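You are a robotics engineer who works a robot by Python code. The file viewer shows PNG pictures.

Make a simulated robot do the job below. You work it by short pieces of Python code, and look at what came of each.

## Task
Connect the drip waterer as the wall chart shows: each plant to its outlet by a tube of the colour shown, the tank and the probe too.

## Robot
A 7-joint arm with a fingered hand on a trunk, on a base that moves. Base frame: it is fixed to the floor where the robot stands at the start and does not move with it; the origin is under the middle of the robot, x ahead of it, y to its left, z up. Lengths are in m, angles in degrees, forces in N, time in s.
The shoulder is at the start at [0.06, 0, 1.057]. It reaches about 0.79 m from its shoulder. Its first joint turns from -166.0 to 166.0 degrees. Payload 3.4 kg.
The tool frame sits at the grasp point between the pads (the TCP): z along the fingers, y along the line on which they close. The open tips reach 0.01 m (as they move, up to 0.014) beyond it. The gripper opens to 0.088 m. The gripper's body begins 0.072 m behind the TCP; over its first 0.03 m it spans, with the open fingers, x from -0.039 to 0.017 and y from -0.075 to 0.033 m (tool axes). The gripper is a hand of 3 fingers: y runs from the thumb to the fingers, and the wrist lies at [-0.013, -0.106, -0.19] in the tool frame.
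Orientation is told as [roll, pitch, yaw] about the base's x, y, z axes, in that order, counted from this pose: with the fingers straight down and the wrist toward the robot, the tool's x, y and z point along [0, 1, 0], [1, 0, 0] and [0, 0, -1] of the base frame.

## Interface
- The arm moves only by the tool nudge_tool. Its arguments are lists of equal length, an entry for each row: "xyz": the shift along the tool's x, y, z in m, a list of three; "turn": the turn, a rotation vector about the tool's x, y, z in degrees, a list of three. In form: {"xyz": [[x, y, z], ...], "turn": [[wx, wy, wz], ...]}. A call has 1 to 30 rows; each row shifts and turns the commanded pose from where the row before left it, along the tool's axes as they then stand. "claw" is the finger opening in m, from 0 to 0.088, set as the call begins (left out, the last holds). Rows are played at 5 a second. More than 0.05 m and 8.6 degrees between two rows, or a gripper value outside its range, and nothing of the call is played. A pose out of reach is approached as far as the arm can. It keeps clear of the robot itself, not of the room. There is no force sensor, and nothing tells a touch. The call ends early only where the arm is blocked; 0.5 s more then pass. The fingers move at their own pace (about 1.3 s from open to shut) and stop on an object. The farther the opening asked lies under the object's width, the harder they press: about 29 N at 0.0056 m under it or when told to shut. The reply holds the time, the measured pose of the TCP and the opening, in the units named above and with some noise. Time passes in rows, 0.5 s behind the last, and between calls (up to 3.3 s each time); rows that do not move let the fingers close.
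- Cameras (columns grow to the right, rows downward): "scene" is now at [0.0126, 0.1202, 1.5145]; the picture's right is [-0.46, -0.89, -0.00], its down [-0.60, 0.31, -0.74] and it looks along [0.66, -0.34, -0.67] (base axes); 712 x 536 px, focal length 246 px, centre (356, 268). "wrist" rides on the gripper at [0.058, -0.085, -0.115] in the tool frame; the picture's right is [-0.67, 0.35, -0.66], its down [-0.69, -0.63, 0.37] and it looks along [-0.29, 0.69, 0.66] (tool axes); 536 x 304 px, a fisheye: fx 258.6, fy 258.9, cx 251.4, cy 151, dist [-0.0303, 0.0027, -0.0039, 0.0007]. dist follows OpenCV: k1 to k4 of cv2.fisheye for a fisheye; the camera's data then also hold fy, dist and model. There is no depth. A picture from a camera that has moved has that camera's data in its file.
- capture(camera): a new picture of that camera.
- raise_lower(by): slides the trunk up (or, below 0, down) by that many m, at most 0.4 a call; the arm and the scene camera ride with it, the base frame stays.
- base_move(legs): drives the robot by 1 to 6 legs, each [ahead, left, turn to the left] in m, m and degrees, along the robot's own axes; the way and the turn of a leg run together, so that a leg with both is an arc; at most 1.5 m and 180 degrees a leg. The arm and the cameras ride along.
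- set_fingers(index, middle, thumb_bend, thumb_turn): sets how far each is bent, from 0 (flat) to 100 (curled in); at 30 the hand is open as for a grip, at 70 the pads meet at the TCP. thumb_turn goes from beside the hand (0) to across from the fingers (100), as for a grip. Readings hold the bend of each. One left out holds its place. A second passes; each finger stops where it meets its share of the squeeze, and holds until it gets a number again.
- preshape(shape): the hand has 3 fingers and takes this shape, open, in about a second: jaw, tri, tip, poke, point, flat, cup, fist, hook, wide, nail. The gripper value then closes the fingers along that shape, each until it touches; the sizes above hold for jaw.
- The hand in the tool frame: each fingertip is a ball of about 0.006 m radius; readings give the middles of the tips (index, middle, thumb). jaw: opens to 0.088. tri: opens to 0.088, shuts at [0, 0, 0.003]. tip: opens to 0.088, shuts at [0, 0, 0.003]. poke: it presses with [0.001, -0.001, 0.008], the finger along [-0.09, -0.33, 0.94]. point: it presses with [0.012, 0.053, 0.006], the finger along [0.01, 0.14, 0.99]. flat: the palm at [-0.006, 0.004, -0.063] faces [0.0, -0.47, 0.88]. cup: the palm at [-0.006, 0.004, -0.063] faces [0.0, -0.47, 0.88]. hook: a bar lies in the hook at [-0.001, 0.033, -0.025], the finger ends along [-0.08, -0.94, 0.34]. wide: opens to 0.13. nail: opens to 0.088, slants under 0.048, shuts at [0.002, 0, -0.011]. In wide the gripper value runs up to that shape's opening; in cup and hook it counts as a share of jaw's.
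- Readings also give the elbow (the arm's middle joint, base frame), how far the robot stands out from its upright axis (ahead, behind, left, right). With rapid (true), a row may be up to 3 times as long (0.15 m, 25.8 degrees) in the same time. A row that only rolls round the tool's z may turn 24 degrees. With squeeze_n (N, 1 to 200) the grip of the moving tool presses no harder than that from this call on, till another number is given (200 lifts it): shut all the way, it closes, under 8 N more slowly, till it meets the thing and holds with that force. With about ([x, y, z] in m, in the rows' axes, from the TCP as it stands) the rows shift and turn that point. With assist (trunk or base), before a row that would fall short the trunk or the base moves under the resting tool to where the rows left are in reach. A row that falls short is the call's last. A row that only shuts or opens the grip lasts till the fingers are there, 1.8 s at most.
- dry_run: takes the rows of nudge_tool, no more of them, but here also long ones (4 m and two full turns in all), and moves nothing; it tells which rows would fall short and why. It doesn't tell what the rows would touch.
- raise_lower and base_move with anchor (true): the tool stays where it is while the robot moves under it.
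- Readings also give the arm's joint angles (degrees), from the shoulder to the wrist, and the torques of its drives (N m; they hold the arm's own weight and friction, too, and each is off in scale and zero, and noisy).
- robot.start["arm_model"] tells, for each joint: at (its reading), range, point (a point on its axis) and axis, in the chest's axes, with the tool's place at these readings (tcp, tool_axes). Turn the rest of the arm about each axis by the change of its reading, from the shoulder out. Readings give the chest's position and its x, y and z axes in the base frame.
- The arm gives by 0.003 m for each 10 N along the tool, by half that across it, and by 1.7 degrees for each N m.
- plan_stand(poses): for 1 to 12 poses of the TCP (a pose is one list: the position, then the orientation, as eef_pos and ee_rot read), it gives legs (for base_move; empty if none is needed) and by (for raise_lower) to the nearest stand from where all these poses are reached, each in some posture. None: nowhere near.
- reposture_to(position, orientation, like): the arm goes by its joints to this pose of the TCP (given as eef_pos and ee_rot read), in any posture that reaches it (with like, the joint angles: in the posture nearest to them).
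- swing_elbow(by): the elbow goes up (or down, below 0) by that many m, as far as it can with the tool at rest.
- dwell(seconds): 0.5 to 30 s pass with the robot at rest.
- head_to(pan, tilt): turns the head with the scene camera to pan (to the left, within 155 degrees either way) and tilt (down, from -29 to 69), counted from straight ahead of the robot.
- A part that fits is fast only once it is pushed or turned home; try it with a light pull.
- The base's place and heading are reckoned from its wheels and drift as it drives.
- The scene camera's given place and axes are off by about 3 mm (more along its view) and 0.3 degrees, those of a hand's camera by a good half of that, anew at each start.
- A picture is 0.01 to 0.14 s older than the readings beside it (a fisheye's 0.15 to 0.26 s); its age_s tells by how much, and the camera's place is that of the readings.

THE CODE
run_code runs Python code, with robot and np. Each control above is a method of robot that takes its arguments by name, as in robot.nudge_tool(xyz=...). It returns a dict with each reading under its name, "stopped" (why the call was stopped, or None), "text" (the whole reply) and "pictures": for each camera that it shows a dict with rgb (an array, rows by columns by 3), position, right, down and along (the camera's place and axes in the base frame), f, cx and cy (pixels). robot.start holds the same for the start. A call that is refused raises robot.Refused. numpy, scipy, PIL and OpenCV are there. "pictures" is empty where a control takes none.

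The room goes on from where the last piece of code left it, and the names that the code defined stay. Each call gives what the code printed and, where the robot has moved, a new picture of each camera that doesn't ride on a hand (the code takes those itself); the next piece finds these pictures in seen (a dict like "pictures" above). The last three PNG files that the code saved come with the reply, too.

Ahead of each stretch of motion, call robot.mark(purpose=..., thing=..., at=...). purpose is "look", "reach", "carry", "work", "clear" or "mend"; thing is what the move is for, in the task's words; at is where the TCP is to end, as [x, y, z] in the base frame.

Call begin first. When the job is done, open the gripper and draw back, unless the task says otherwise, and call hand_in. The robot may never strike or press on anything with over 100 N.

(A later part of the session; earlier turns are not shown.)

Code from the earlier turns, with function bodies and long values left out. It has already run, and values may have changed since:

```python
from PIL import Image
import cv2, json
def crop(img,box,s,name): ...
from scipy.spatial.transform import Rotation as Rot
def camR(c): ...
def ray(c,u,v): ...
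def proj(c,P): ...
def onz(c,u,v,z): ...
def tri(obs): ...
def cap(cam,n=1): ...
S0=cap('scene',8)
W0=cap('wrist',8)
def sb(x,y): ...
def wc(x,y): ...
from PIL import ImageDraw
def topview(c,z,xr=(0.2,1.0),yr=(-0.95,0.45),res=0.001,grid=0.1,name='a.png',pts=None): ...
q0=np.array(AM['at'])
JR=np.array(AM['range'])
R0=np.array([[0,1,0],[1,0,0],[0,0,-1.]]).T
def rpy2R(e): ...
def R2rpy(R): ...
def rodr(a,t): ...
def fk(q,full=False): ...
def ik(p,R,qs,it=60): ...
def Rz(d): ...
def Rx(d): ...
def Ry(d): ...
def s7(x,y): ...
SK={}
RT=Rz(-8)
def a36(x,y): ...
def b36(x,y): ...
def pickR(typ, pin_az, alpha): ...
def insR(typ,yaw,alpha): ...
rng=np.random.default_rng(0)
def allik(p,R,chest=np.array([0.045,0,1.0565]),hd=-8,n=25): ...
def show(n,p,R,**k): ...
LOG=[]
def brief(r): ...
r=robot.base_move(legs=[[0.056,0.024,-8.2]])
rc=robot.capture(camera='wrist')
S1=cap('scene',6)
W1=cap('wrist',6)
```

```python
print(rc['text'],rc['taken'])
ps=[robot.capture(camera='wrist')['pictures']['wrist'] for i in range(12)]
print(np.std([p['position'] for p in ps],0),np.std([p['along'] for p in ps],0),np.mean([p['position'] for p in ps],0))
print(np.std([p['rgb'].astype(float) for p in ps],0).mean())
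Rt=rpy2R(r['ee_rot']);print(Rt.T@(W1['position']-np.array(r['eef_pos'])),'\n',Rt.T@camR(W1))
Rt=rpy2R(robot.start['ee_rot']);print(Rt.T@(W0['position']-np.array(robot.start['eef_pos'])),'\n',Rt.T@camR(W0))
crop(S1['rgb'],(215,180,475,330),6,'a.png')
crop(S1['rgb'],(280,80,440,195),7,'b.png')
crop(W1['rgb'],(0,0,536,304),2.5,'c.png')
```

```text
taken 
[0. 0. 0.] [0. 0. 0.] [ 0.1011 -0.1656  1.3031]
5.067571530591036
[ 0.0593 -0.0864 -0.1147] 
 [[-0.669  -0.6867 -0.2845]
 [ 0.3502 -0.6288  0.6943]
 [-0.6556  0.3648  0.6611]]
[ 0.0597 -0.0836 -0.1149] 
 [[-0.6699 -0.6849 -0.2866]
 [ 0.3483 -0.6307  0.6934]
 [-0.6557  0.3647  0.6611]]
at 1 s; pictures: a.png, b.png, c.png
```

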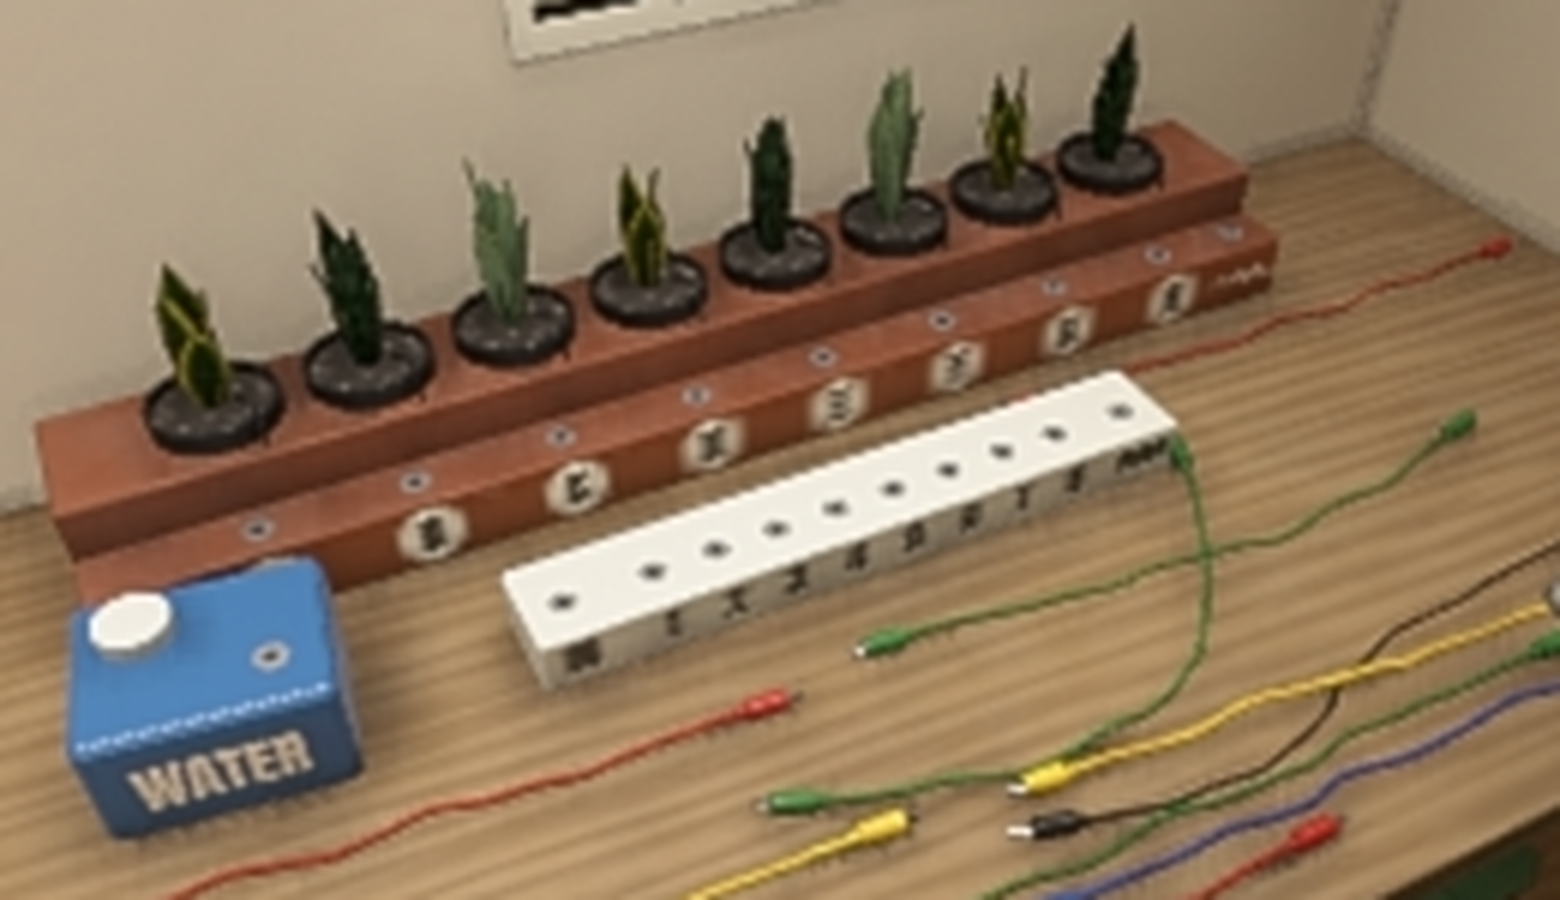

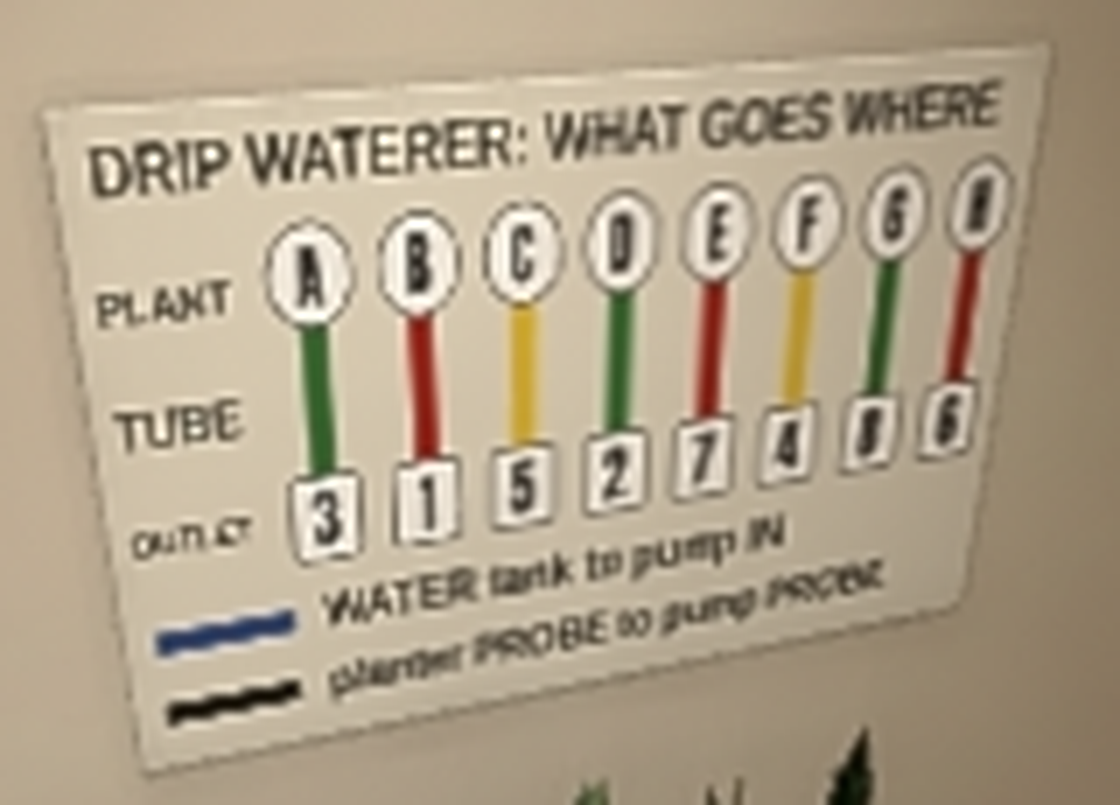

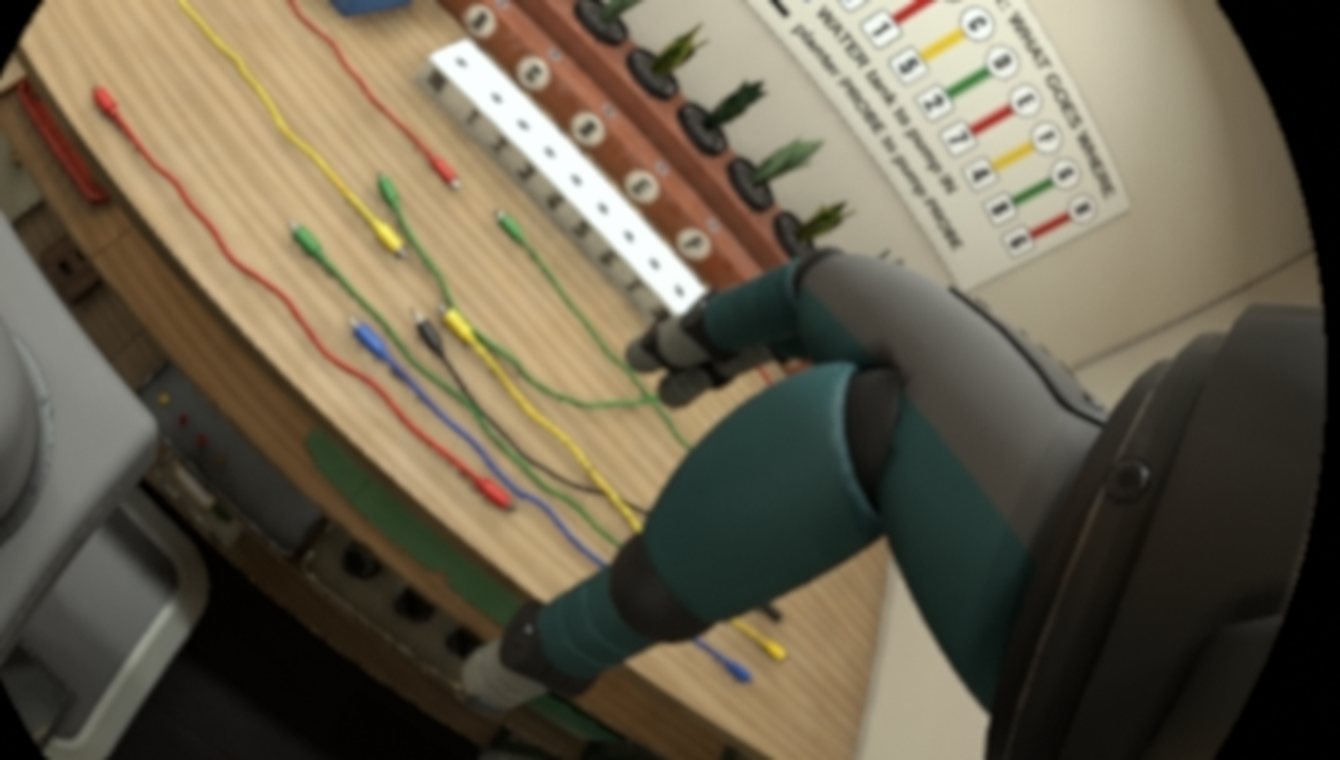

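```python
MOUNT=[]
def addmount(r,c):
    Rt=rpy2R(r['ee_rot']);MOUNT.append((Rt.T@(c['position']-np.array(r['eef_pos'])),Rt.T@camR(c)))
addmount(robot.start,W0);addmount(r,W1)
def mount():
    t=np.mean([m[0] for m in MOUNT],0);U,S,V=np.linalg.svd(np.mean([m[1] for m in MOUNT],0));return t,U@V
def toolpose(c):
    t,Rm=mount();R=camR(c)@Rm.T;return c['position']-R@t,R
robot.mark(purpose='reach',thing='green tube for plant A',at=[0.557,-0.222,0.895])
r=robot.preshape(shape='tip');brief(r);print(r['fingertips'])
W=cap('wrist',8);addmount(r,W);print(W['position'],W1['position'],[m[0] for m in MOUNT])
crop(W['rgb'],(0,0,536,304),2.5,'c.png')
S=cap('scene',4);crop(S['rgb'],(460,220,640,340),6,'a.png')
```

```text
t 2.0 stop None pos [0.1801, -0.2351, 1.1894] rot [0.0, -0.1, -8.0] gap 0.088 bend [30.0, 90.0, 33.0, 97.0] q [25.0, -32.8, -41.8, 104.2, 12.1, 84.6, -64.5] elbow [0.0052, 0.0577, 1.2885] base [0.0613, 0.0203, -8.0]
[[0.0016, 0.0492, 0.0012], [-0.0071, -0.003, -0.0348], [0.0002, -0.0495, 0.0006]]
[ 0.1039 -0.1658  1.3044] [ 0.1011 -0.1656  1.3031] [array([ 0.0597, -0.0836, -0.1149]), array([ 0.0593, -0.0864, -0.1147]), array([ 0.058 , -0.0849, -0.1151])]
at 2 s; pictures: scene, c.png, a.png
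```

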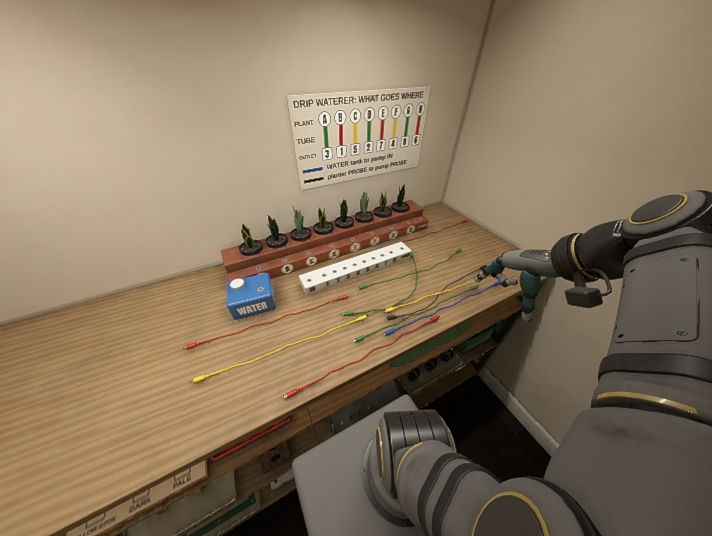

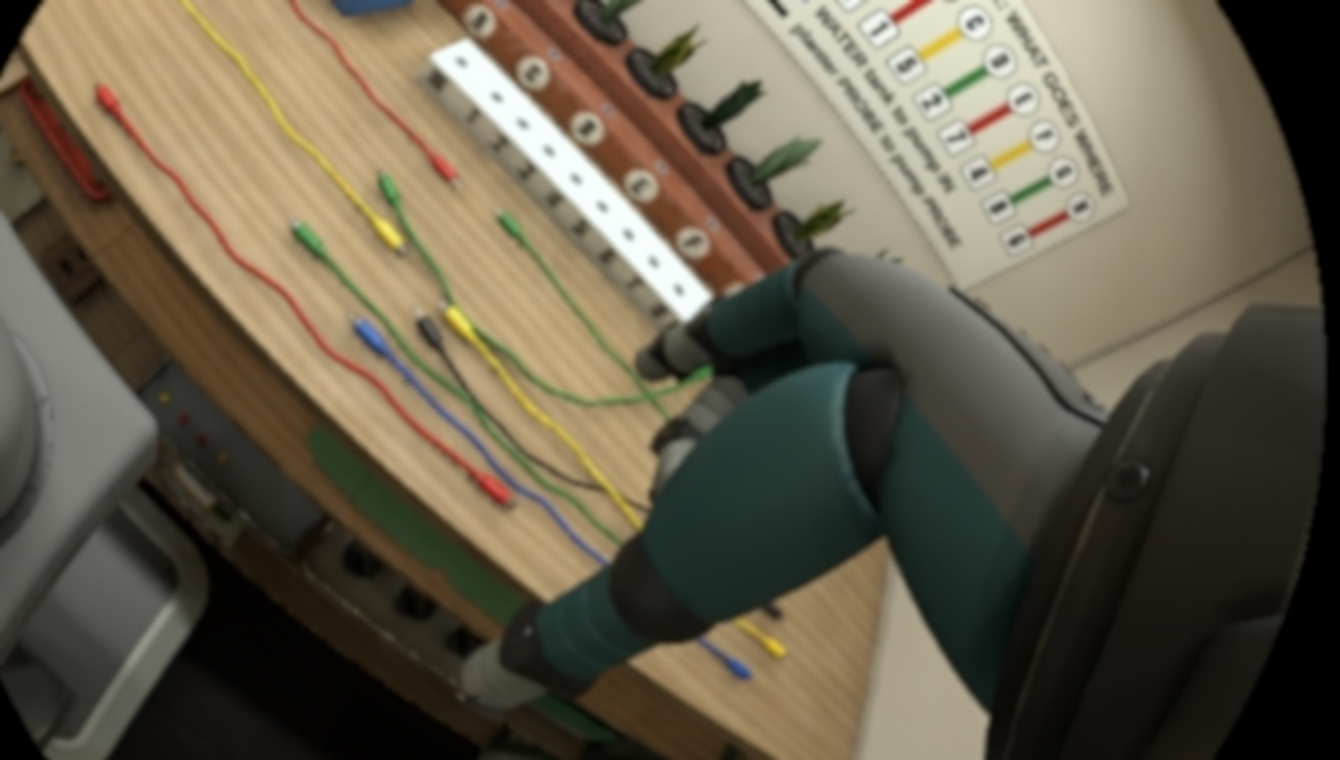

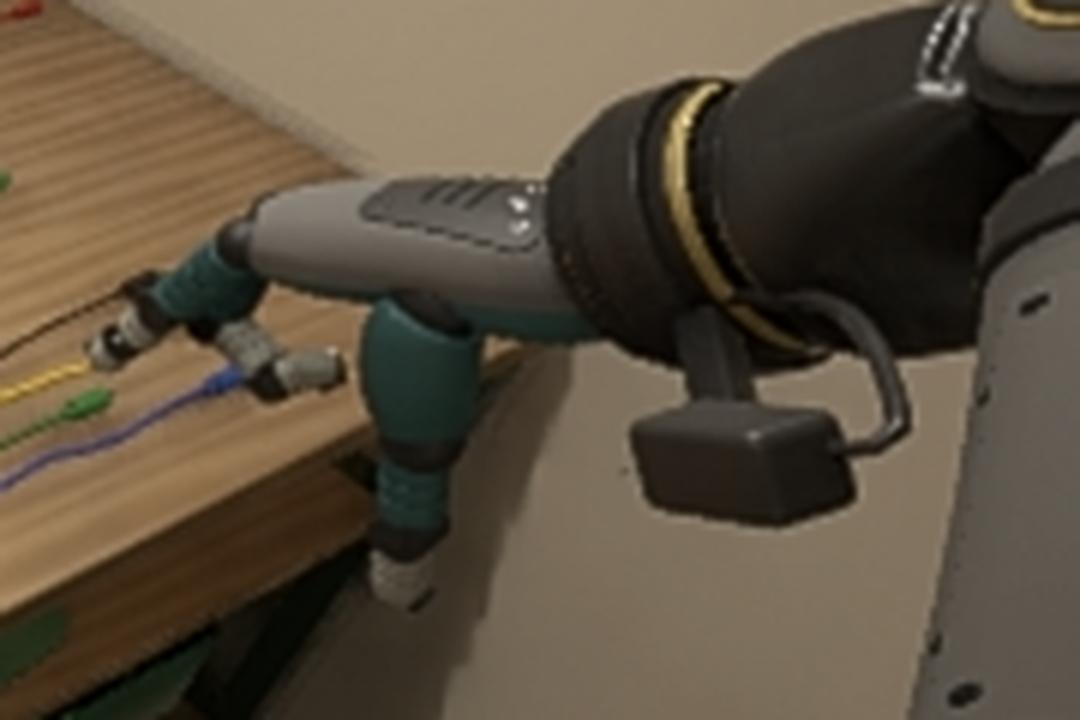

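```python
from scipy.spatial.transform import Slerp
class St: pass
G=St(); G.p=np.array([0.1798,-0.2360,1.1892]);G.R=rpy2R([0,-0.13,-8.05]);G.res=[];G.r=r
def rows_to(wps,step=0.035,ang=6.5,ease=True):
    # wps: list of (p,R); smooth polyline from the commanded pose
    P=[G.p]+[np.array(w[0],float) for w in wps];Rs=[G.R]
    for w in wps: Rs.append(Rs[-1] if w[1] is None else w[1])
    steps=[ (w[2] if len(w)>2 else step) for w in wps]
    poses=[]
    for i in range(len(wps)):
        d=np.linalg.norm(P[i+1]-P[i]);rv=Rot.from_matrix(Rs[i].T@Rs[i+1]).as_rotvec()
        n=max(1,int(np.ceil(max(d/steps[i],np.degrees(np.linalg.norm(rv))/ang)-1e-9)))
        for k in range(1,n+1):
            s=k/n;poses.append((P[i]+s*(P[i+1]-P[i]),Rs[i]@Rot.from_rotvec(rv*s).as_matrix()))
    xyz=[];turn=[];p,R=G.p,G.R
    for pp,RR in poses:
        xyz.append((R.T@(pp-p)).tolist());turn.append(Rot.from_matrix(R.T@RR).as_rotvec(degrees=True).tolist());p,R=pp,RR
    return xyz,turn,poses
def dry(wps,**k):
    xyz,turn,poses=rows_to(wps,**k); d=robot.dry_run(xyz=xyz[:30],turn=turn[:30]); print(len(xyz),'rows:',d['text']); return d
def go(wps,claw=None,sq=None,quiet=False,**k):
    xyz,turn,poses=rows_to(wps,**k)
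    for i in range(0,len(xyz),30):
        kw=dict(xyz=xyz[i:i+30],turn=turn[i:i+30])
        if claw is not None and i==0: kw['claw']=claw
        if sq is not None and i==0: kw['squeeze_n']=sq
        r=robot.nudge_tool(**kw);G.r=r
        G.p,G.R=poses[min(i+29,len(xyz)-1)]
        if r['stopped']: print('STOPPED',r['text']);break
    dp=np.array(r['eef_pos'])-G.p;dr=Rot.from_matrix(rpy2R(r['ee_rot'])@G.R.T).as_rotvec(degrees=True)
    LOG.append((r,G.p.copy(),G.R.copy()))
    if not quiet: print('t',r['clock'],'cmd',G.p,'dev mm',np.round(dp*1000,1),'deg',np.round(dr,1),'gap',r['finger_gap'],'q',np.round(r['joint angles']).astype(int),'elb',np.round(r['elbow'],2),'tq',r['joint torques'],'chest z',r['chest position'][2])
    return r
Rp=pickR('P',76,45)
wps=[([0.40,-0.235,1.10],G.R@Rot.from_rotvec(Rot.from_matrix(G.R.T@Rp).as_rotvec()*0.6).as_matrix()),([0.550,-0.235,0.975],Rp)]
d=dry(wps);print(d)
```

```text
13 rows: every row is in reach
fingertips at the last pose, as now bent (base frame): [[0.598, -0.245, 0.974], [0.54, -0.264, 0.994], [0.502, -0.223, 0.974]]
{'stopped': None, 'text': 'every row is in reach\nfingertips at the last pose, as now bent (base frame): [[0.598, -0.245, 0.974], [0.54, -0.264, 0.994], [0.502, -0.223, 0.974]]', 'every row is in reach': '', 'fingertips at the last pose, as now bent (base frame)': [[0.598, -0.245, 0.974], [0.54, -0.264, 0.994], [0.502, -0.223, 0.974]], 'pictures': {}}
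at 2 s; pictures: scene
```

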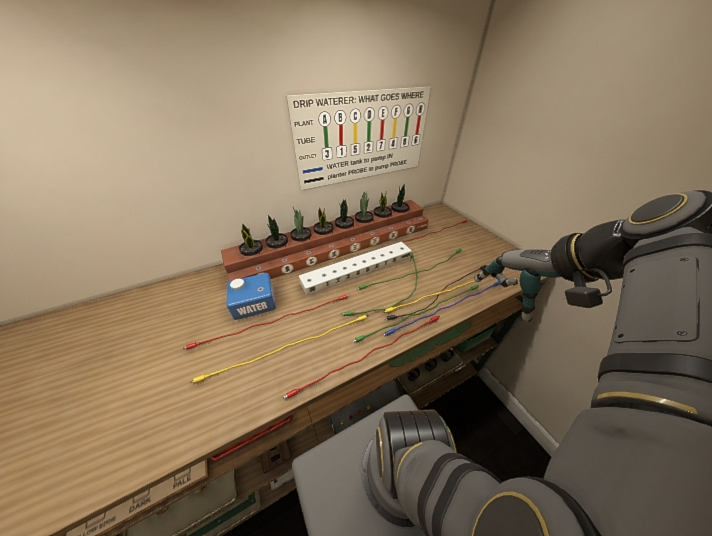

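```python
r=go(wps,claw=0.036);print(r['fingertips'])
W2=cap('wrist',8);addmount(r,W2);S2=cap('scene',4)
crop(W2['rgb'],(0,0,536,304),2.8,'c.png')
crop(S2['rgb'],(290,210,500,350),6,'a.png')
```

```text
t 5.3 cmd [ 0.55  -0.235  0.975] dev mm [ 1.  -0.1 -1. ] deg [-0.1 -0.1  0.2] gap 0.0359 q [ 20  42 -31  85  82  77 -59] elb [ 0.28 -0.1   1.23] tq [-0.25, -10.67, -1.48, -4.9, 0.82, 0.1, -0.01] chest z 1.0579
[[0.0002, 0.0238, 0.0036], [-0.0073, -0.0021, -0.0389], [-0.0003, -0.0248, 0.0021]]
at 5 s; pictures: scene, c.png, a.png
```

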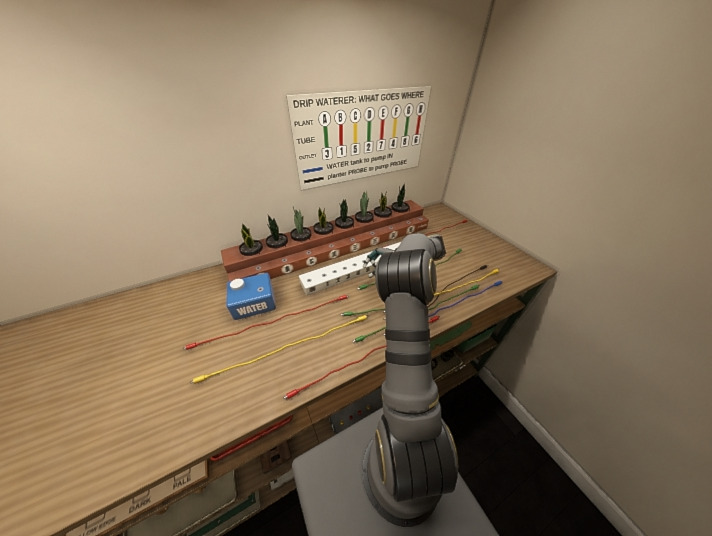

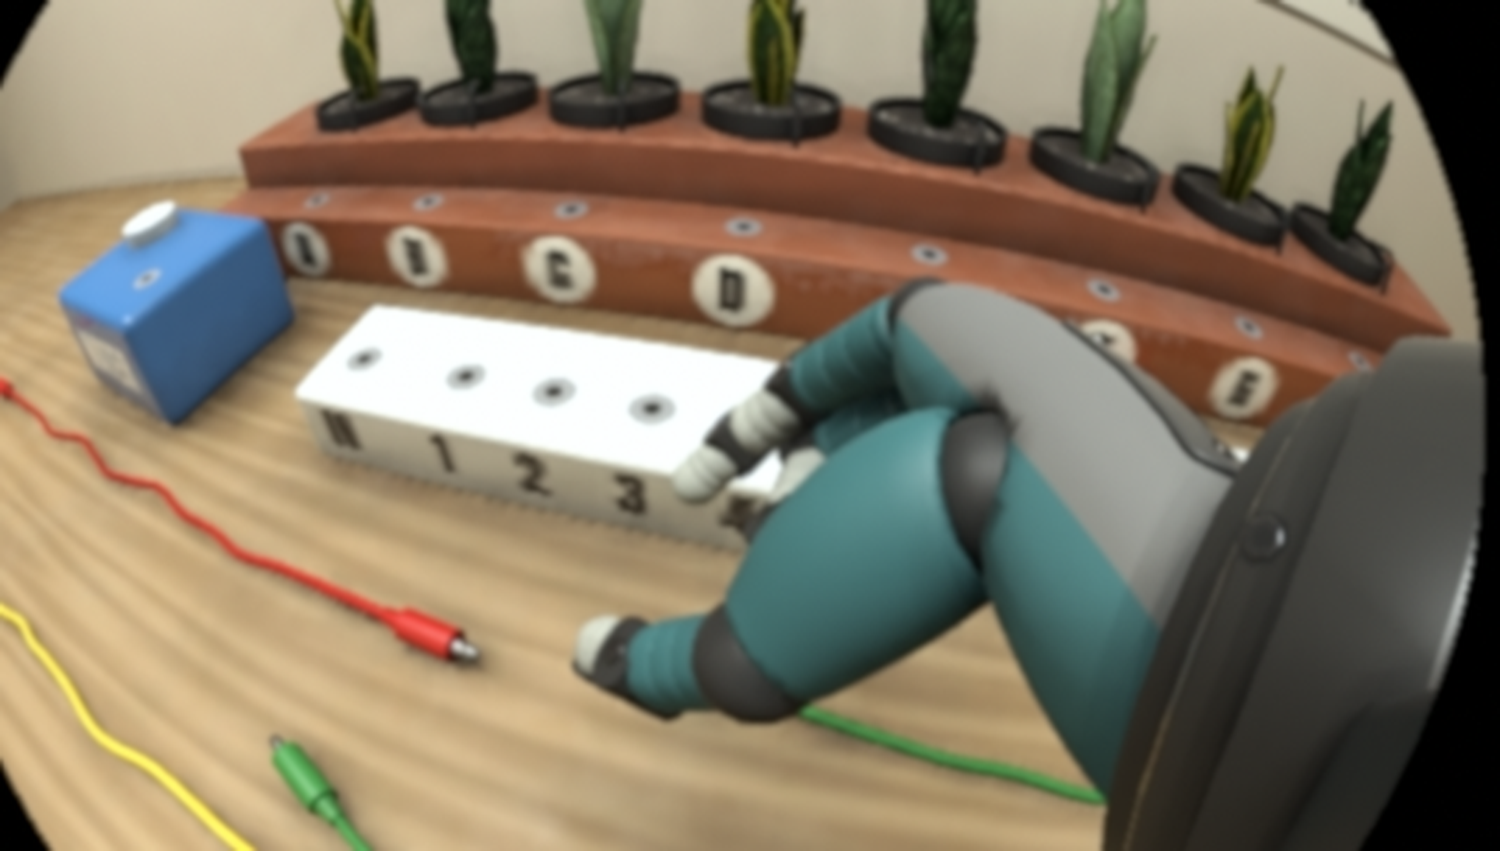

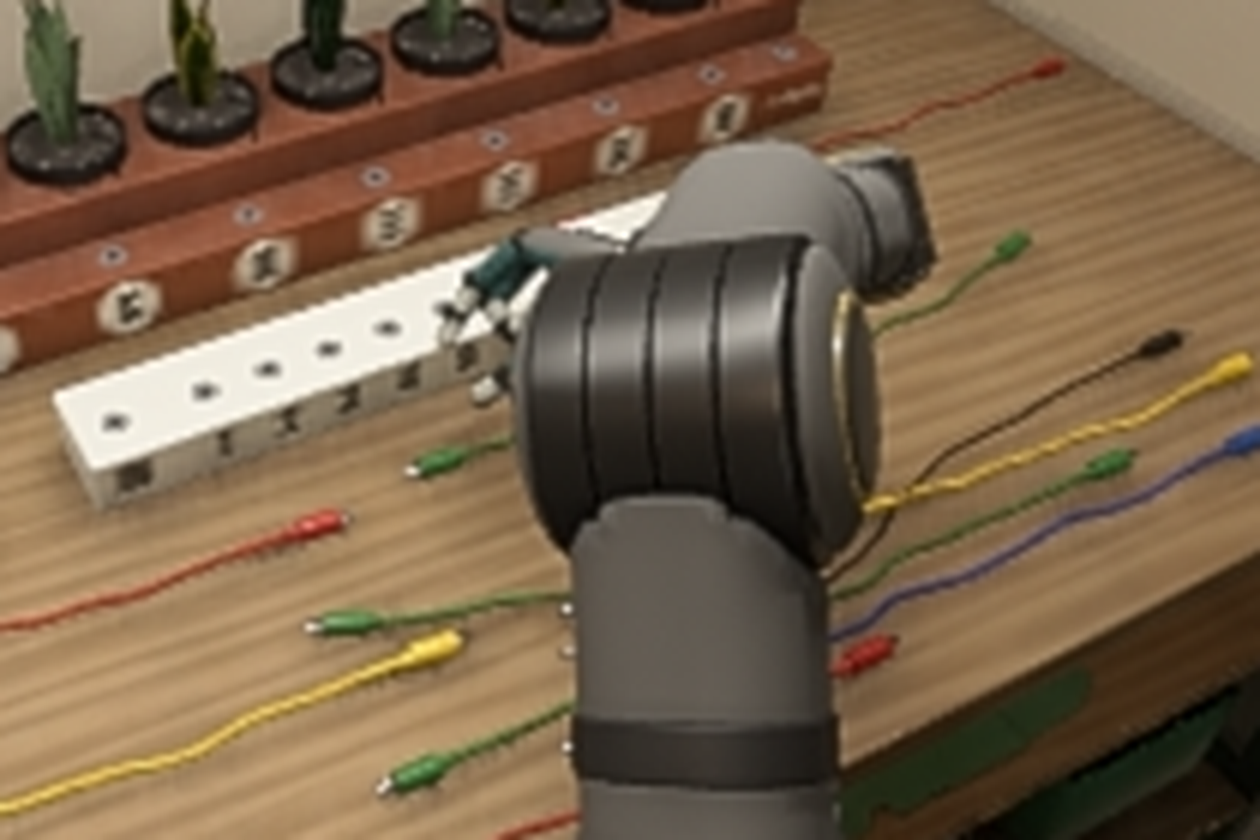

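```python
def zoom(c,ctr,hw,s,name=None,marks=None,hh=None,tick=10):
    hh=hh or hw
    x0,y0=int(round(ctr[0]-hw)),int(round(ctr[1]-hh))
    I=Image.fromarray(c['rgb']).crop((x0,y0,x0+2*hw,y0+2*hh)).resize((2*hw*s,2*hh*s),Image.BICUBIC);d=ImageDraw.Draw(I,'RGBA')
    f=lambda u,v:((u-x0+.5)*s,(v-y0+.5)*s)
    for u in range((x0//tick+1)*tick,x0+2*hw,tick):
        a=f(u,0)[0];d.line([(a,0),(a,8)],fill=(255,255,255));d.text((a+2,6),str(u),fill=(255,255,255))
    for v in range((y0//tick+1)*tick,y0+2*hh,tick):
        b=f(0,v)[1];d.line([(0,b),(8,b)],fill=(255,255,255));d.text((10,b-5),str(v),fill=(255,255,255))
    for m in (marks or []):
        col=m[1] if len(m)>1 else (255,0,255); pts=np.atleast_2d(m[0])
        if len(pts)==1:
            a,b=f(*pts[0]);d.line([(a-5,b),(a+5,b)],fill=col);d.line([(a,b-5),(a,b+5)],fill=col)
        else: d.line([f(*p) for p in pts],fill=col)
    if name: I.save(name)
    return I
def hole(c,uv,rad=3):
    g=c['rgb'].astype(float)[...,2] if False else c['rgb'].astype(float).mean(2)
    u,v=uv
    x0,y0=int(round(u)),int(round(v));sub=g[y0-rad:y0+rad+1,x0-rad:x0+rad+1]
    j,i=np.unravel_index(np.argmin(cv2.GaussianBlur(sub,(0,0),0.7)),sub.shape);x0+=i-rad;y0+=j-rad
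    sub=g[y0-2:y0+3,x0-2:x0+3];w=np.clip(sub.min()+0.6*(np.percentile(sub,75)-sub.min())-sub,0,None)
    yy,xx=np.mgrid[-2:3,-2:3];return np.array([x0+(w*xx).sum()/w.sum(),y0+(w*yy).sum()/w.sum()])
w28=lambda x,y:((x+.5)/2.8-.5,(y+.5)/2.8-.5)
pw={'IN':(365,358),'1':(466,376),'2':(554,391),'3':(652,408),'B':(428,202),'C':(571,209),'D':(744,227),'E':(930,254),'F':(1103,289),'G':(1248,326),'T':(146,278)}
for k,v in pw.items():
    a=hole(W2,w28(*v),2)
    obs=[(W2,*a)]
    if k in('IN','1','2','3'):
        for S in(S1,S2): obs.append((S,*hole(S,proj(S,SK[k]),2)))
    else:
        s6={'B':(414,482),'C':(560,436),'D':(697,395),'E':(822,356),'F':(941,320),'G':(1054,287),'T':(270,656)}[k]
        obs.append((S1,215+(s6[0]+.5)/6-.5,180+(s6[1]+.5)/6-.5))
    P,e=tri(obs);print(k,P,SK[k],e)
zoom(W2,(152,226),30,16,'a.png');zoom(W2,(108,280),24,16,'b.png');zoom(W2,(215,143),36,16,'c.png',hh=20)
```

```text
IN [ 0.6695 -0.0754  0.9236] [ 0.6588 -0.0747  0.93  ] [array([-0.8,  3.8]), array([-0.2, -0.7]), array([-0.2, -0.6])]
1 [ 0.6617 -0.1295  0.9237] [ 0.65   -0.1279  0.93  ] [array([-0.8,  3.9]), array([-0.2, -0.6]), array([-0.2, -0.6])]
2 [ 0.6556 -0.1689  0.9242] [ 0.6445 -0.1668  0.93  ] [array([-0.8,  3.7]), array([-0.1, -0.6]), array([-0.2, -0.5])]
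3 [ 0.6498 -0.2078  0.9246] [ 0.6396 -0.2051  0.93  ] [array([-0.8,  3.5]), array([-0.1, -0.5]), array([-0.2, -0.5])]
B [ 0.8043 -0.046   0.9377] [ 0.8067 -0.0487  0.93  ] [array([-1.1,  2.8]), array([-0.1, -1.4])]
C [ 0.7931 -0.1391  0.9356] [ 0.7938 -0.141   0.93  ] [array([-0.9,  1.9]), array([ 0. , -0.8])]
D [ 0.7777 -0.231   0.9366] [ 0.7819 -0.2347  0.93  ] [array([-0.8,  1.4]), array([ 0.1, -0.6])]
E [ 0.7649 -0.3215  0.9369] [ 0.7688 -0.327   0.93  ] [array([-0.7,  0.8]), array([ 0.1, -0.4])]
F [ 0.7476 -0.4092  0.94  ] [ 0.7568 -0.4202  0.93  ] [array([-0.3,  0.2]), array([ 0.1, -0.1])]
G [ 0.7286 -0.4934  0.9447] [ 0.744 -0.513  0.93 ] [array([0.5, 0.2]), array([-0.2,  0. ])]
T [0.6883 0.0782 0.9598] [0.6747 0.0777 0.965 ] [array([-0.7,  2.9]), array([-0.4, -1.4])]
at 5 s; pictures: a.png, b.png, c.png
```

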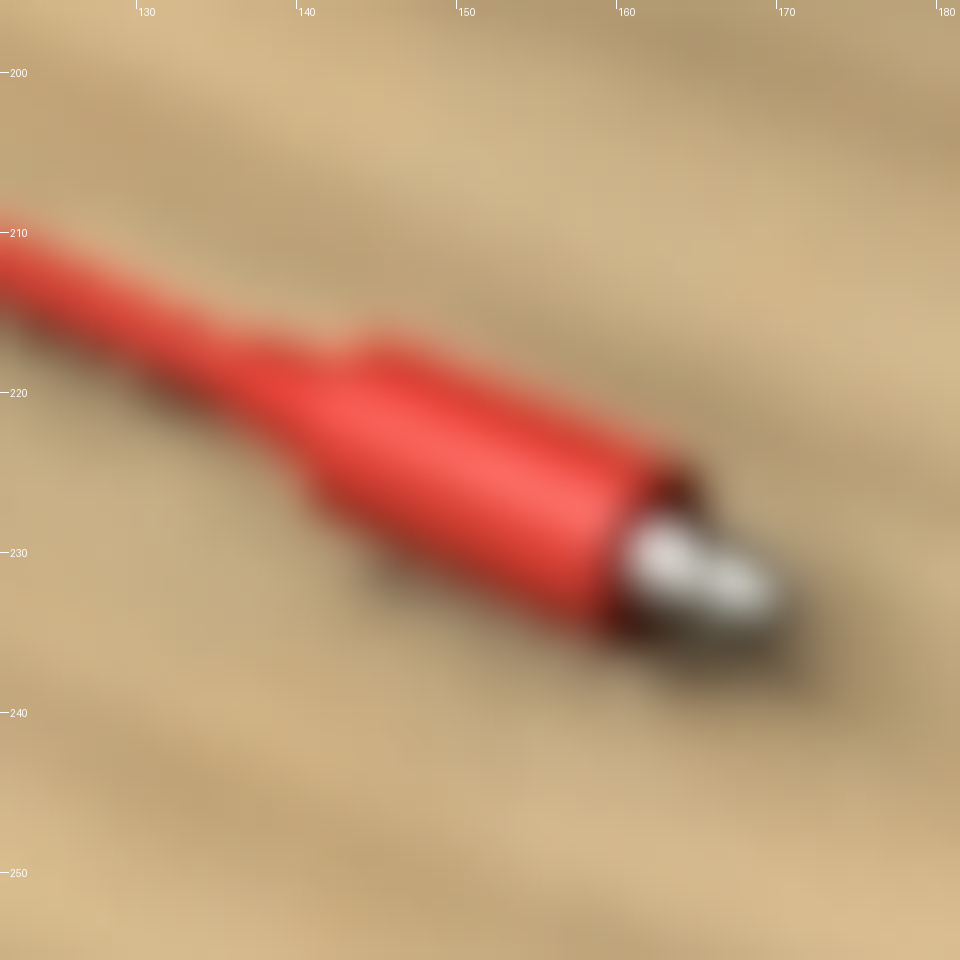

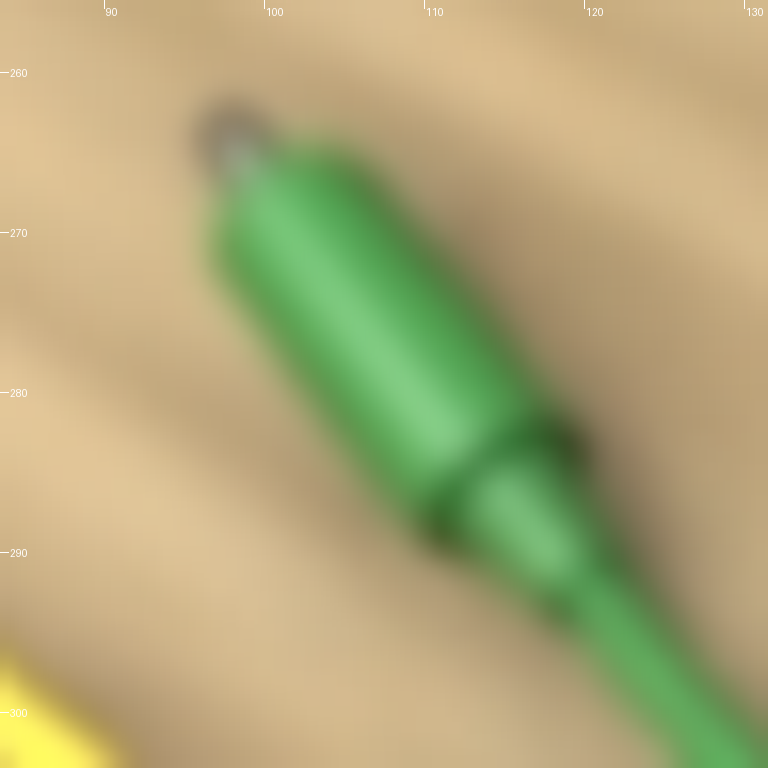

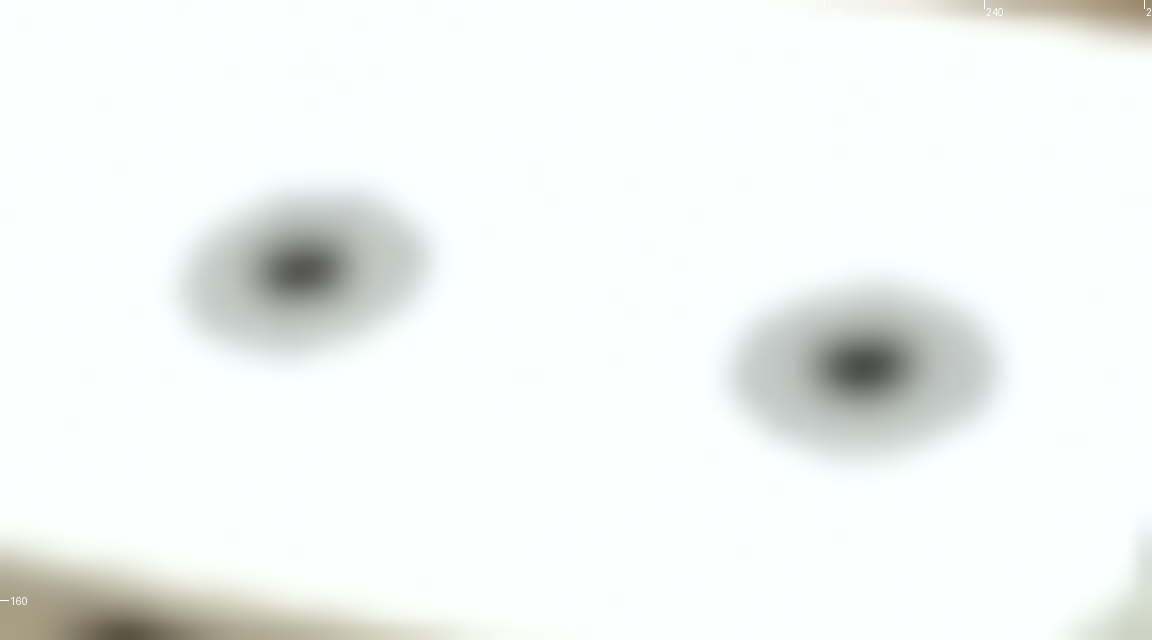

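```python
def camat(p,R,rgb=None):
    t,Rm=mount();M=R@Rm
    c={k:W2[k] for k in('f','fy','cx','cy','dist','model')};c.update(position=p+R@t,right=M[:,0],down=M[:,1],along=M[:,2],rgb=rgb,tp=np.array(p),tR=np.array(R));return c
VIEWS={}
def wcap(name=None,n=8):
    c=cap('wrist',n);addmount(G.r,c);d=camat(G.p,G.R,c['rgb']);d['raw']=c;d['r']=G.r
    if name:VIEWS[name]=d
    return d
V2=wcap('v2')
s6=lambda x,y:(290+(x+.5)/6-.5,210+(y+.5)/6-.5)
print('red plug',tri([(V2,152.5,226),(S2,*s6(322,522))]),'G2',tri([(V2,108.5,277),(S2,*s6(345,622))]))
for z in(0.885,0.89,0.895): print(z,onz(S2,*s6(438,462),z),onz(S2,*s6(322,522),z),onz(V2,152.5,226,z))
for hp in([0.555,-0.255,0.925],[0.553,-0.265,0.925]):
    print(proj(camat(np.array(hp),Rp),[0.562,-0.222,0.89]))
r=go([([0.553,-0.262,0.925],Rp)],step=0.02)
V3=wcap('v3');crop(V3['rgb'],(0,0,536,304),2.8,'c.png')
```

```text
red plug (array([ 0.5632, -0.1436,  0.8928]), [array([0.3, 3.8]), array([-0.7, -0.9])]) G2 (array([ 0.5008, -0.1163,  0.8893]), [array([0.9, 4.3]), array([-1. , -0.9])])
0.885 [ 0.5645 -0.2279  0.885 ] [ 0.5646 -0.1469  0.885 ] [ 0.5715 -0.1376  0.885 ]
0.89 [ 0.5607 -0.225   0.89  ] [ 0.5609 -0.1447  0.89  ] [ 0.5688 -0.1403  0.89  ]
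0.895 [ 0.5569 -0.2221  0.895 ] [ 0.5571 -0.1424  0.895 ] [ 0.5661 -0.143   0.895 ]
[200.901  216.3204]
[188.8456 212.486 ]
t 6.6 cmd [ 0.553 -0.262  0.925] dev mm [-0.7  1.2 -0.9] deg [-0.1 -0.1  0.1] gap 0.0359 q [ 26  52 -29  77  84  77 -62] elb [ 0.3  -0.13  1.19] tq [0.42, -11.68, -1.55, -5.07, 0.7, 0.18, 0.06] chest z 1.0579
at 7 s; pictures: scene, c.png
```

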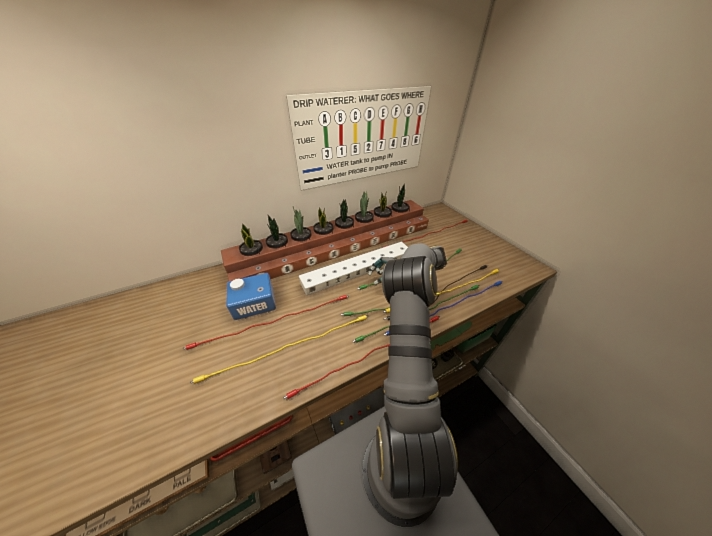

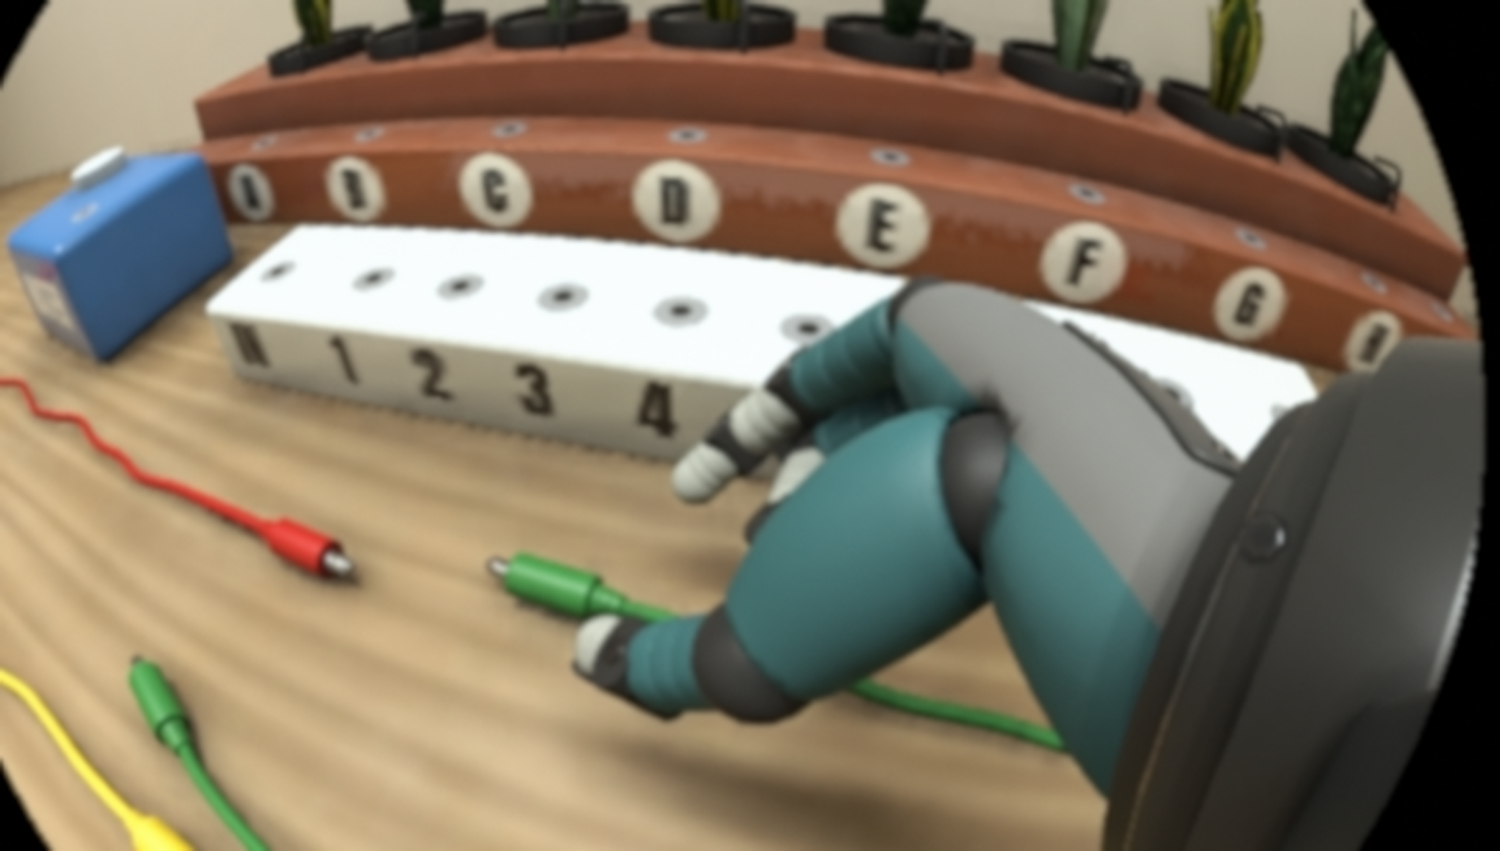

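```python
from scipy.optimize import least_squares
VW=camat(np.array([0.1798,-0.2360,1.1892]),rpy2R([0,-0.13,-8.05]),W['rgb']);VIEWS['w']=VW
OBS=[] # (view, point, u, v, sigma)
def addobs(vn,pts,s=None,refine=True,sig=0.3):
    c=VIEWS[vn]
    for k,v in pts.items():
        uv=np.array([(v[0]+.5)/s-.5,(v[1]+.5)/s-.5]) if s else np.array(v,float)
        if refine: uv=hole(c,uv,2)
        OBS.append((vn,k,uv[0],uv[1],sig))
addobs('v2',{k:v for k,v in pw.items()},2.8)
addobs('v3',{'IN':(277,271),'1':(374,278),'2':(461,286),'3':(563,296),'4':(680,311),'5':(808,327),'C':(510,129),'D':(688,135),'E':(890,157),'F':(1087,192),'G':(1250,237)},2.8)
addobs('w',{'IN':(461,62),'1':(497,97),'2':(523,124),'3':(549,151),'4':(576,179),'5':(602,207),'6':(628,235),'7':(653,262),'8':(678,290)},2.5,sig=0.4)
VIEWS['s1']=S1;VIEWS['s2']=S2
s6b=lambda x,y:(215+(x+.5)/6-.5,180+(y+.5)/6-.5)
sp={'IN':(563,601),'1':(653,571),'2':(716,549),'3':(777,528),'4':(836,508),'5':(893,488),'6':(948,470),'7':(1002,452),'8':(1055,433),'PP':(1120,411)}
addobs('s1',{k:s6b(*v) for k,v in sp.items()},sig=0.3)
sp={'A':(257,528),'B':(414,482),'C':(560,436),'D':(697,395),'E':(822,356),'F':(941,320),'G':(1054,287),'H':(1157,254),'PL':(1231,231),'T':(270,656)}
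addobs('s1',{k:s6b(*v) for k,v in sp.items()},refine=False,sig=0.4)
addobs('v2',{'rp':(152.5,226),'gp':(108.5,277)},refine=False,sig=0.6)
addobs('v3',{'rp':(305,546),'gp':(158,698)},2.8,refine=False,sig=0.6)
addobs('s1',{'rp':s6b(769,703),'gp':s6b(791,802)},refine=False,sig=0.5)
addobs('w',{'rp':(442,168),'gp':(390,189)},2.5,refine=False,sig=0.6)
PUMP=['IN','1','2','3','4','5','6','7','8','PP'];PLNT=list('ABCDEFGH')+['PL']
T_M=np.array([0.0587,-0.085,-0.115]);R_M=mount()[1]
CAL=np.zeros(6)
def wcam(p,R,cal,rgb=None):
    M=R@R_M@Rot.from_rotvec(cal[3:6]).as_matrix()
    c={k:W2[k] for k in('f','fy','cx','cy','dist','model')};c.update(position=p+R@(T_M+cal[:3]),right=M[:,0],down=M[:,1],along=M[:,2],rgb=rgb,tp=np.array(p),tR=np.array(R));return c
def layout(g):
    # pump: x,y of outlet 1, z, ang, pitch, gapIN, gapPP ; planter: x,y of A, z, ang, pitch, gapPL
    o={};d=np.array([np.sin(g[3]),-np.cos(g[3]),0])
    for i in range(8):o[str(i+1)]=g[:3]+d*g[4]*i
    o['IN']=g[:3]-d*g[5];o['PP']=o['8']+d*g[6]
    d=np.array([np.sin(g[10]),-np.cos(g[10]),0])
    for i,k in enumerate('ABCDEFGH'):o[k]=g[7:10]+d*g[11]*i
    o['PL']=o['H']+d*g[12];o['T']=g[13:16];return o
g0=np.r_[SK['1'],np.radians(-8),0.039,0.053,0.053,SK['A'],np.radians(-8),0.0935,0.07,SK['T']]
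def BA(verbose=True):
    global CAL,SK,g0,SCAL,XP,DV
    vs=sorted({o[0] for o in OBS});ex=sorted({o[1] for o in OBS}-set(PUMP+PLNT+['T']))
    stands=sorted({VIEWS[v].get('stand',0) for v in vs}-{0})
    x0=np.r_[CAL,np.zeros(6),g0,np.zeros(6*len(vs)),np.zeros(3*len(stands)),np.ravel([tri([(VIEWS[o[0]],o[2],o[3]) for o in OBS if o[1]==e])[0] for e in ex])]
    by={v:[o for o in OBS if o[0]==v] for v in vs};ns=28+6*len(vs)
    def cams(x):
        out={}
        for i,v in enumerate(vs):
            c=VIEWS[v];e=x[28+6*i:34+6*i];dR=Rot.from_rotvec(e[3:]).as_matrix()
            if 'tp' in c: cc=wcam(c['tp']+e[:3],dR@c['tR'],x[:6])
            else:
                M=dR@camR(c)@Rot.from_rotvec(x[9:12]).as_matrix();cc=dict(c);cc.update(position=c['position']+e[:3]+camR(c)@x[6:9],right=M[:,0],down=M[:,1],along=M[:,2])
            out[v]=cc
        return out
    def standT(x,st,P):
        if st==0:return P
        e=x[ns+3*stands.index(st):][:3];c0=np.array([0.7,-0.3,0]);return (P-c0)@rodr([0,0,1],e[2]).T+c0+[e[0],e[1],0]
    def f(x,det=False):
        pts=layout(x[12:28]);n0=ns+3*len(stands)
        for i,e in enumerate(ex):pts[e]=x[n0+3*i:n0+3*i+3]
        cs=cams(x);res=[];D={}
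        for v in vs:
            P=standT(x,VIEWS[v].get('stand',0),np.array([pts[o[1]] for o in by[v]]));r_=proj(cs[v],P)-np.array([o[2:4] for o in by[v]]);D[v]=r_
            res.append((r_/np.array([o[4] for o in by[v]])[:,None]).ravel())
        if det:return pts,D
        res+= [x[:3]/0.0017,x[3:6]/np.radians(0.25),x[6:9]/0.0035,x[9:12]/np.radians(0.35),x[ns:n0]/0.02]
        for i,v in enumerate(vs):
            e=x[28+6*i:34+6*i];res+=[e[:3]/(0.0008 if 'tp' in VIEWS[v] else 0.001),e[3:]/np.radians(0.15)]
        return np.concatenate(res)
    s=least_squares(f,x0,loss='soft_l1',x_scale='jac',max_nfev=30);x=s.x
    CAL=x[:6].copy();SCAL=x[6:12].copy();g0=x[12:28].copy();pts,D=f(x,True);XP=pts
    sd=np.sqrt(np.diag(np.linalg.pinv(s.jac.T@s.jac)))
    cur=getattr(G,'stand',0)
    SK={k:(standT(x,cur,pts[k]) if cur in stands+[0] else pts[k]) for k in PUMP+PLNT+['T']}
    DV={v:x[28+6*i:34+6*i] for i,v in enumerate(vs)}
    if verbose:
        print('cal mm',np.round(CAL[:3]*1e3,1),'+-',np.round(sd[:3]*1e3,1),'deg',np.degrees(CAL[3:]).round(2),'scene',np.round(SCAL[:3]*1e3,1),np.degrees(SCAL[3:]).round(2))
        print('g',g0,'\nsd mm',np.round(sd[12:28]*1e3,1))
        for i,v in enumerate(vs):print(v,'rms',np.sqrt((D[v]**2).mean()).round(2),'max',np.abs(D[v]).max().round(2),'dv',np.round(DV[v][:3]*1e3,1),np.degrees(DV[v][3:]).round(2))
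        for e in ex:print(e,pts[e])
BA()
```

```text
cal mm [-1.1 -0.3  0.1] +- [1.9 1.7 1.5] deg [-0.11  0.04 -0.15] scene [-1.8 -1.1 -0.4] [0.15 0.17 0.21]
g [ 0.6632 -0.1323  0.9239 -0.1395  0.0399  0.0548  0.0519  0.8205  0.0442  0.9344 -0.1342  0.0939  0.0678  0.6894  0.0761  0.959 ] 
sd mm [2.6 1.7 2.1 4.8 0.2 0.5 1.6 3.5 2.3 2.2 5.  0.5 2.7 3.  2.3 2.2]
s1 rms 0.17 max 0.74 dv [0.1 0.1 0.1] [-0.01 -0.02 -0.05]
v2 rms 0.37 max 1.55 dv [-1.7 -0.3  0.3] [-0.43  0.02  0.1 ]
v3 rms 0.86 max 3.89 dv [ 0.7  0.3 -0.5] [ 0.08 -0.01  0.02]
w rms 0.26 max 0.86 dv [ 0.1 -0.1  0.1] [ 0.02 -0.05 -0.07]
gp [ 0.5007 -0.119   0.891 ]
rp [ 0.5648 -0.1443  0.8902]
at 7 s; pictures: none, as the robot has not moved
```

```python
def vcam(v):
    c=VIEWS[v];e=DV.get(v,np.zeros(6));return wcam(c['tp']+e[:3],Rot.from_rotvec(e[3:]).as_matrix()@c['tR'],CAL,c['rgb'])
for o in OBS:
    if o[0] in('v2','v3'): print(o[0],o[1],np.round(o[2:4],1),np.round(proj(vcam(o[0]),XP[o[1]])-o[2:4],2))
for v in('v2','v3'):
    c=VIEWS[v];print(c['raw']['position']-c['position'],Rot.from_matrix(camR(c['raw'])@camR(c).T).as_rotvec(degrees=True))
zoom(V3,(200,208),36,16,'a.png',hh=24)
```

```text
v2 IN [129.7 127.7] [-0.19  0.05]
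v2 1 [166.1 133.9] [-0.06  0.1 ]
v2 2 [197.4 139.4] [ 0.05 -0.06]
v2 3 [232.5 145.4] [ 0.27 -0.05]
v2 B [151.8  70.1] [0.37 1.55]
v2 C [203.7  74.2] [-0.32  0.05]
v2 D [265.3  80.5] [-0.16 -0.27]
v2 E [331.7  90.3] [ 0.11 -0.3 ]
v2 F [394.1 102.8] [ 0.26 -0.18]
v2 G [446.4 115.3] [-0.14  0.59]
v2 T [51.7 98.7] [-0.01  0.04]
v3 IN [98.7 96.5] [ 0.2  -0.06]
v3 1 [133.1  98.9] [-0.09  0.03]
v3 2 [164.  101.7] [-0.01 -0.05]
v3 3 [200.7 105.4] [-0.01 -0.02]
v3 4 [242.7 110.5] [-0.    0.03]
v3 5 [288.6 116.9] [-0.05  0.01]
v3 C [181.5  44.4] [-0.01  0.95]
v3 D [245.   47.6] [ 0.2  -0.37]
v3 E [318.   55.2] [-0.19 -0.4 ]
v3 F [388.1  68.1] [ 0.28 -0.09]
v3 G [448.7  80.2] [-1.58  3.89]
v2 rp [152.5 226. ] [0.04 0.  ]
v2 gp [108.5 277. ] [-0.24  0.08]
v3 rp [108.6 194.7] [-0.14  0.01]
v3 gp [ 56.1 249. ] [0.29 0.17]
[ 0.0008  0.0007 -0.001 ] [-0.0569 -0.0184  0.1901]
[-0.0003 -0.0006 -0.0016] [-0.1204  0.0167  0.0106]
at 7 s; pictures: a.png
```

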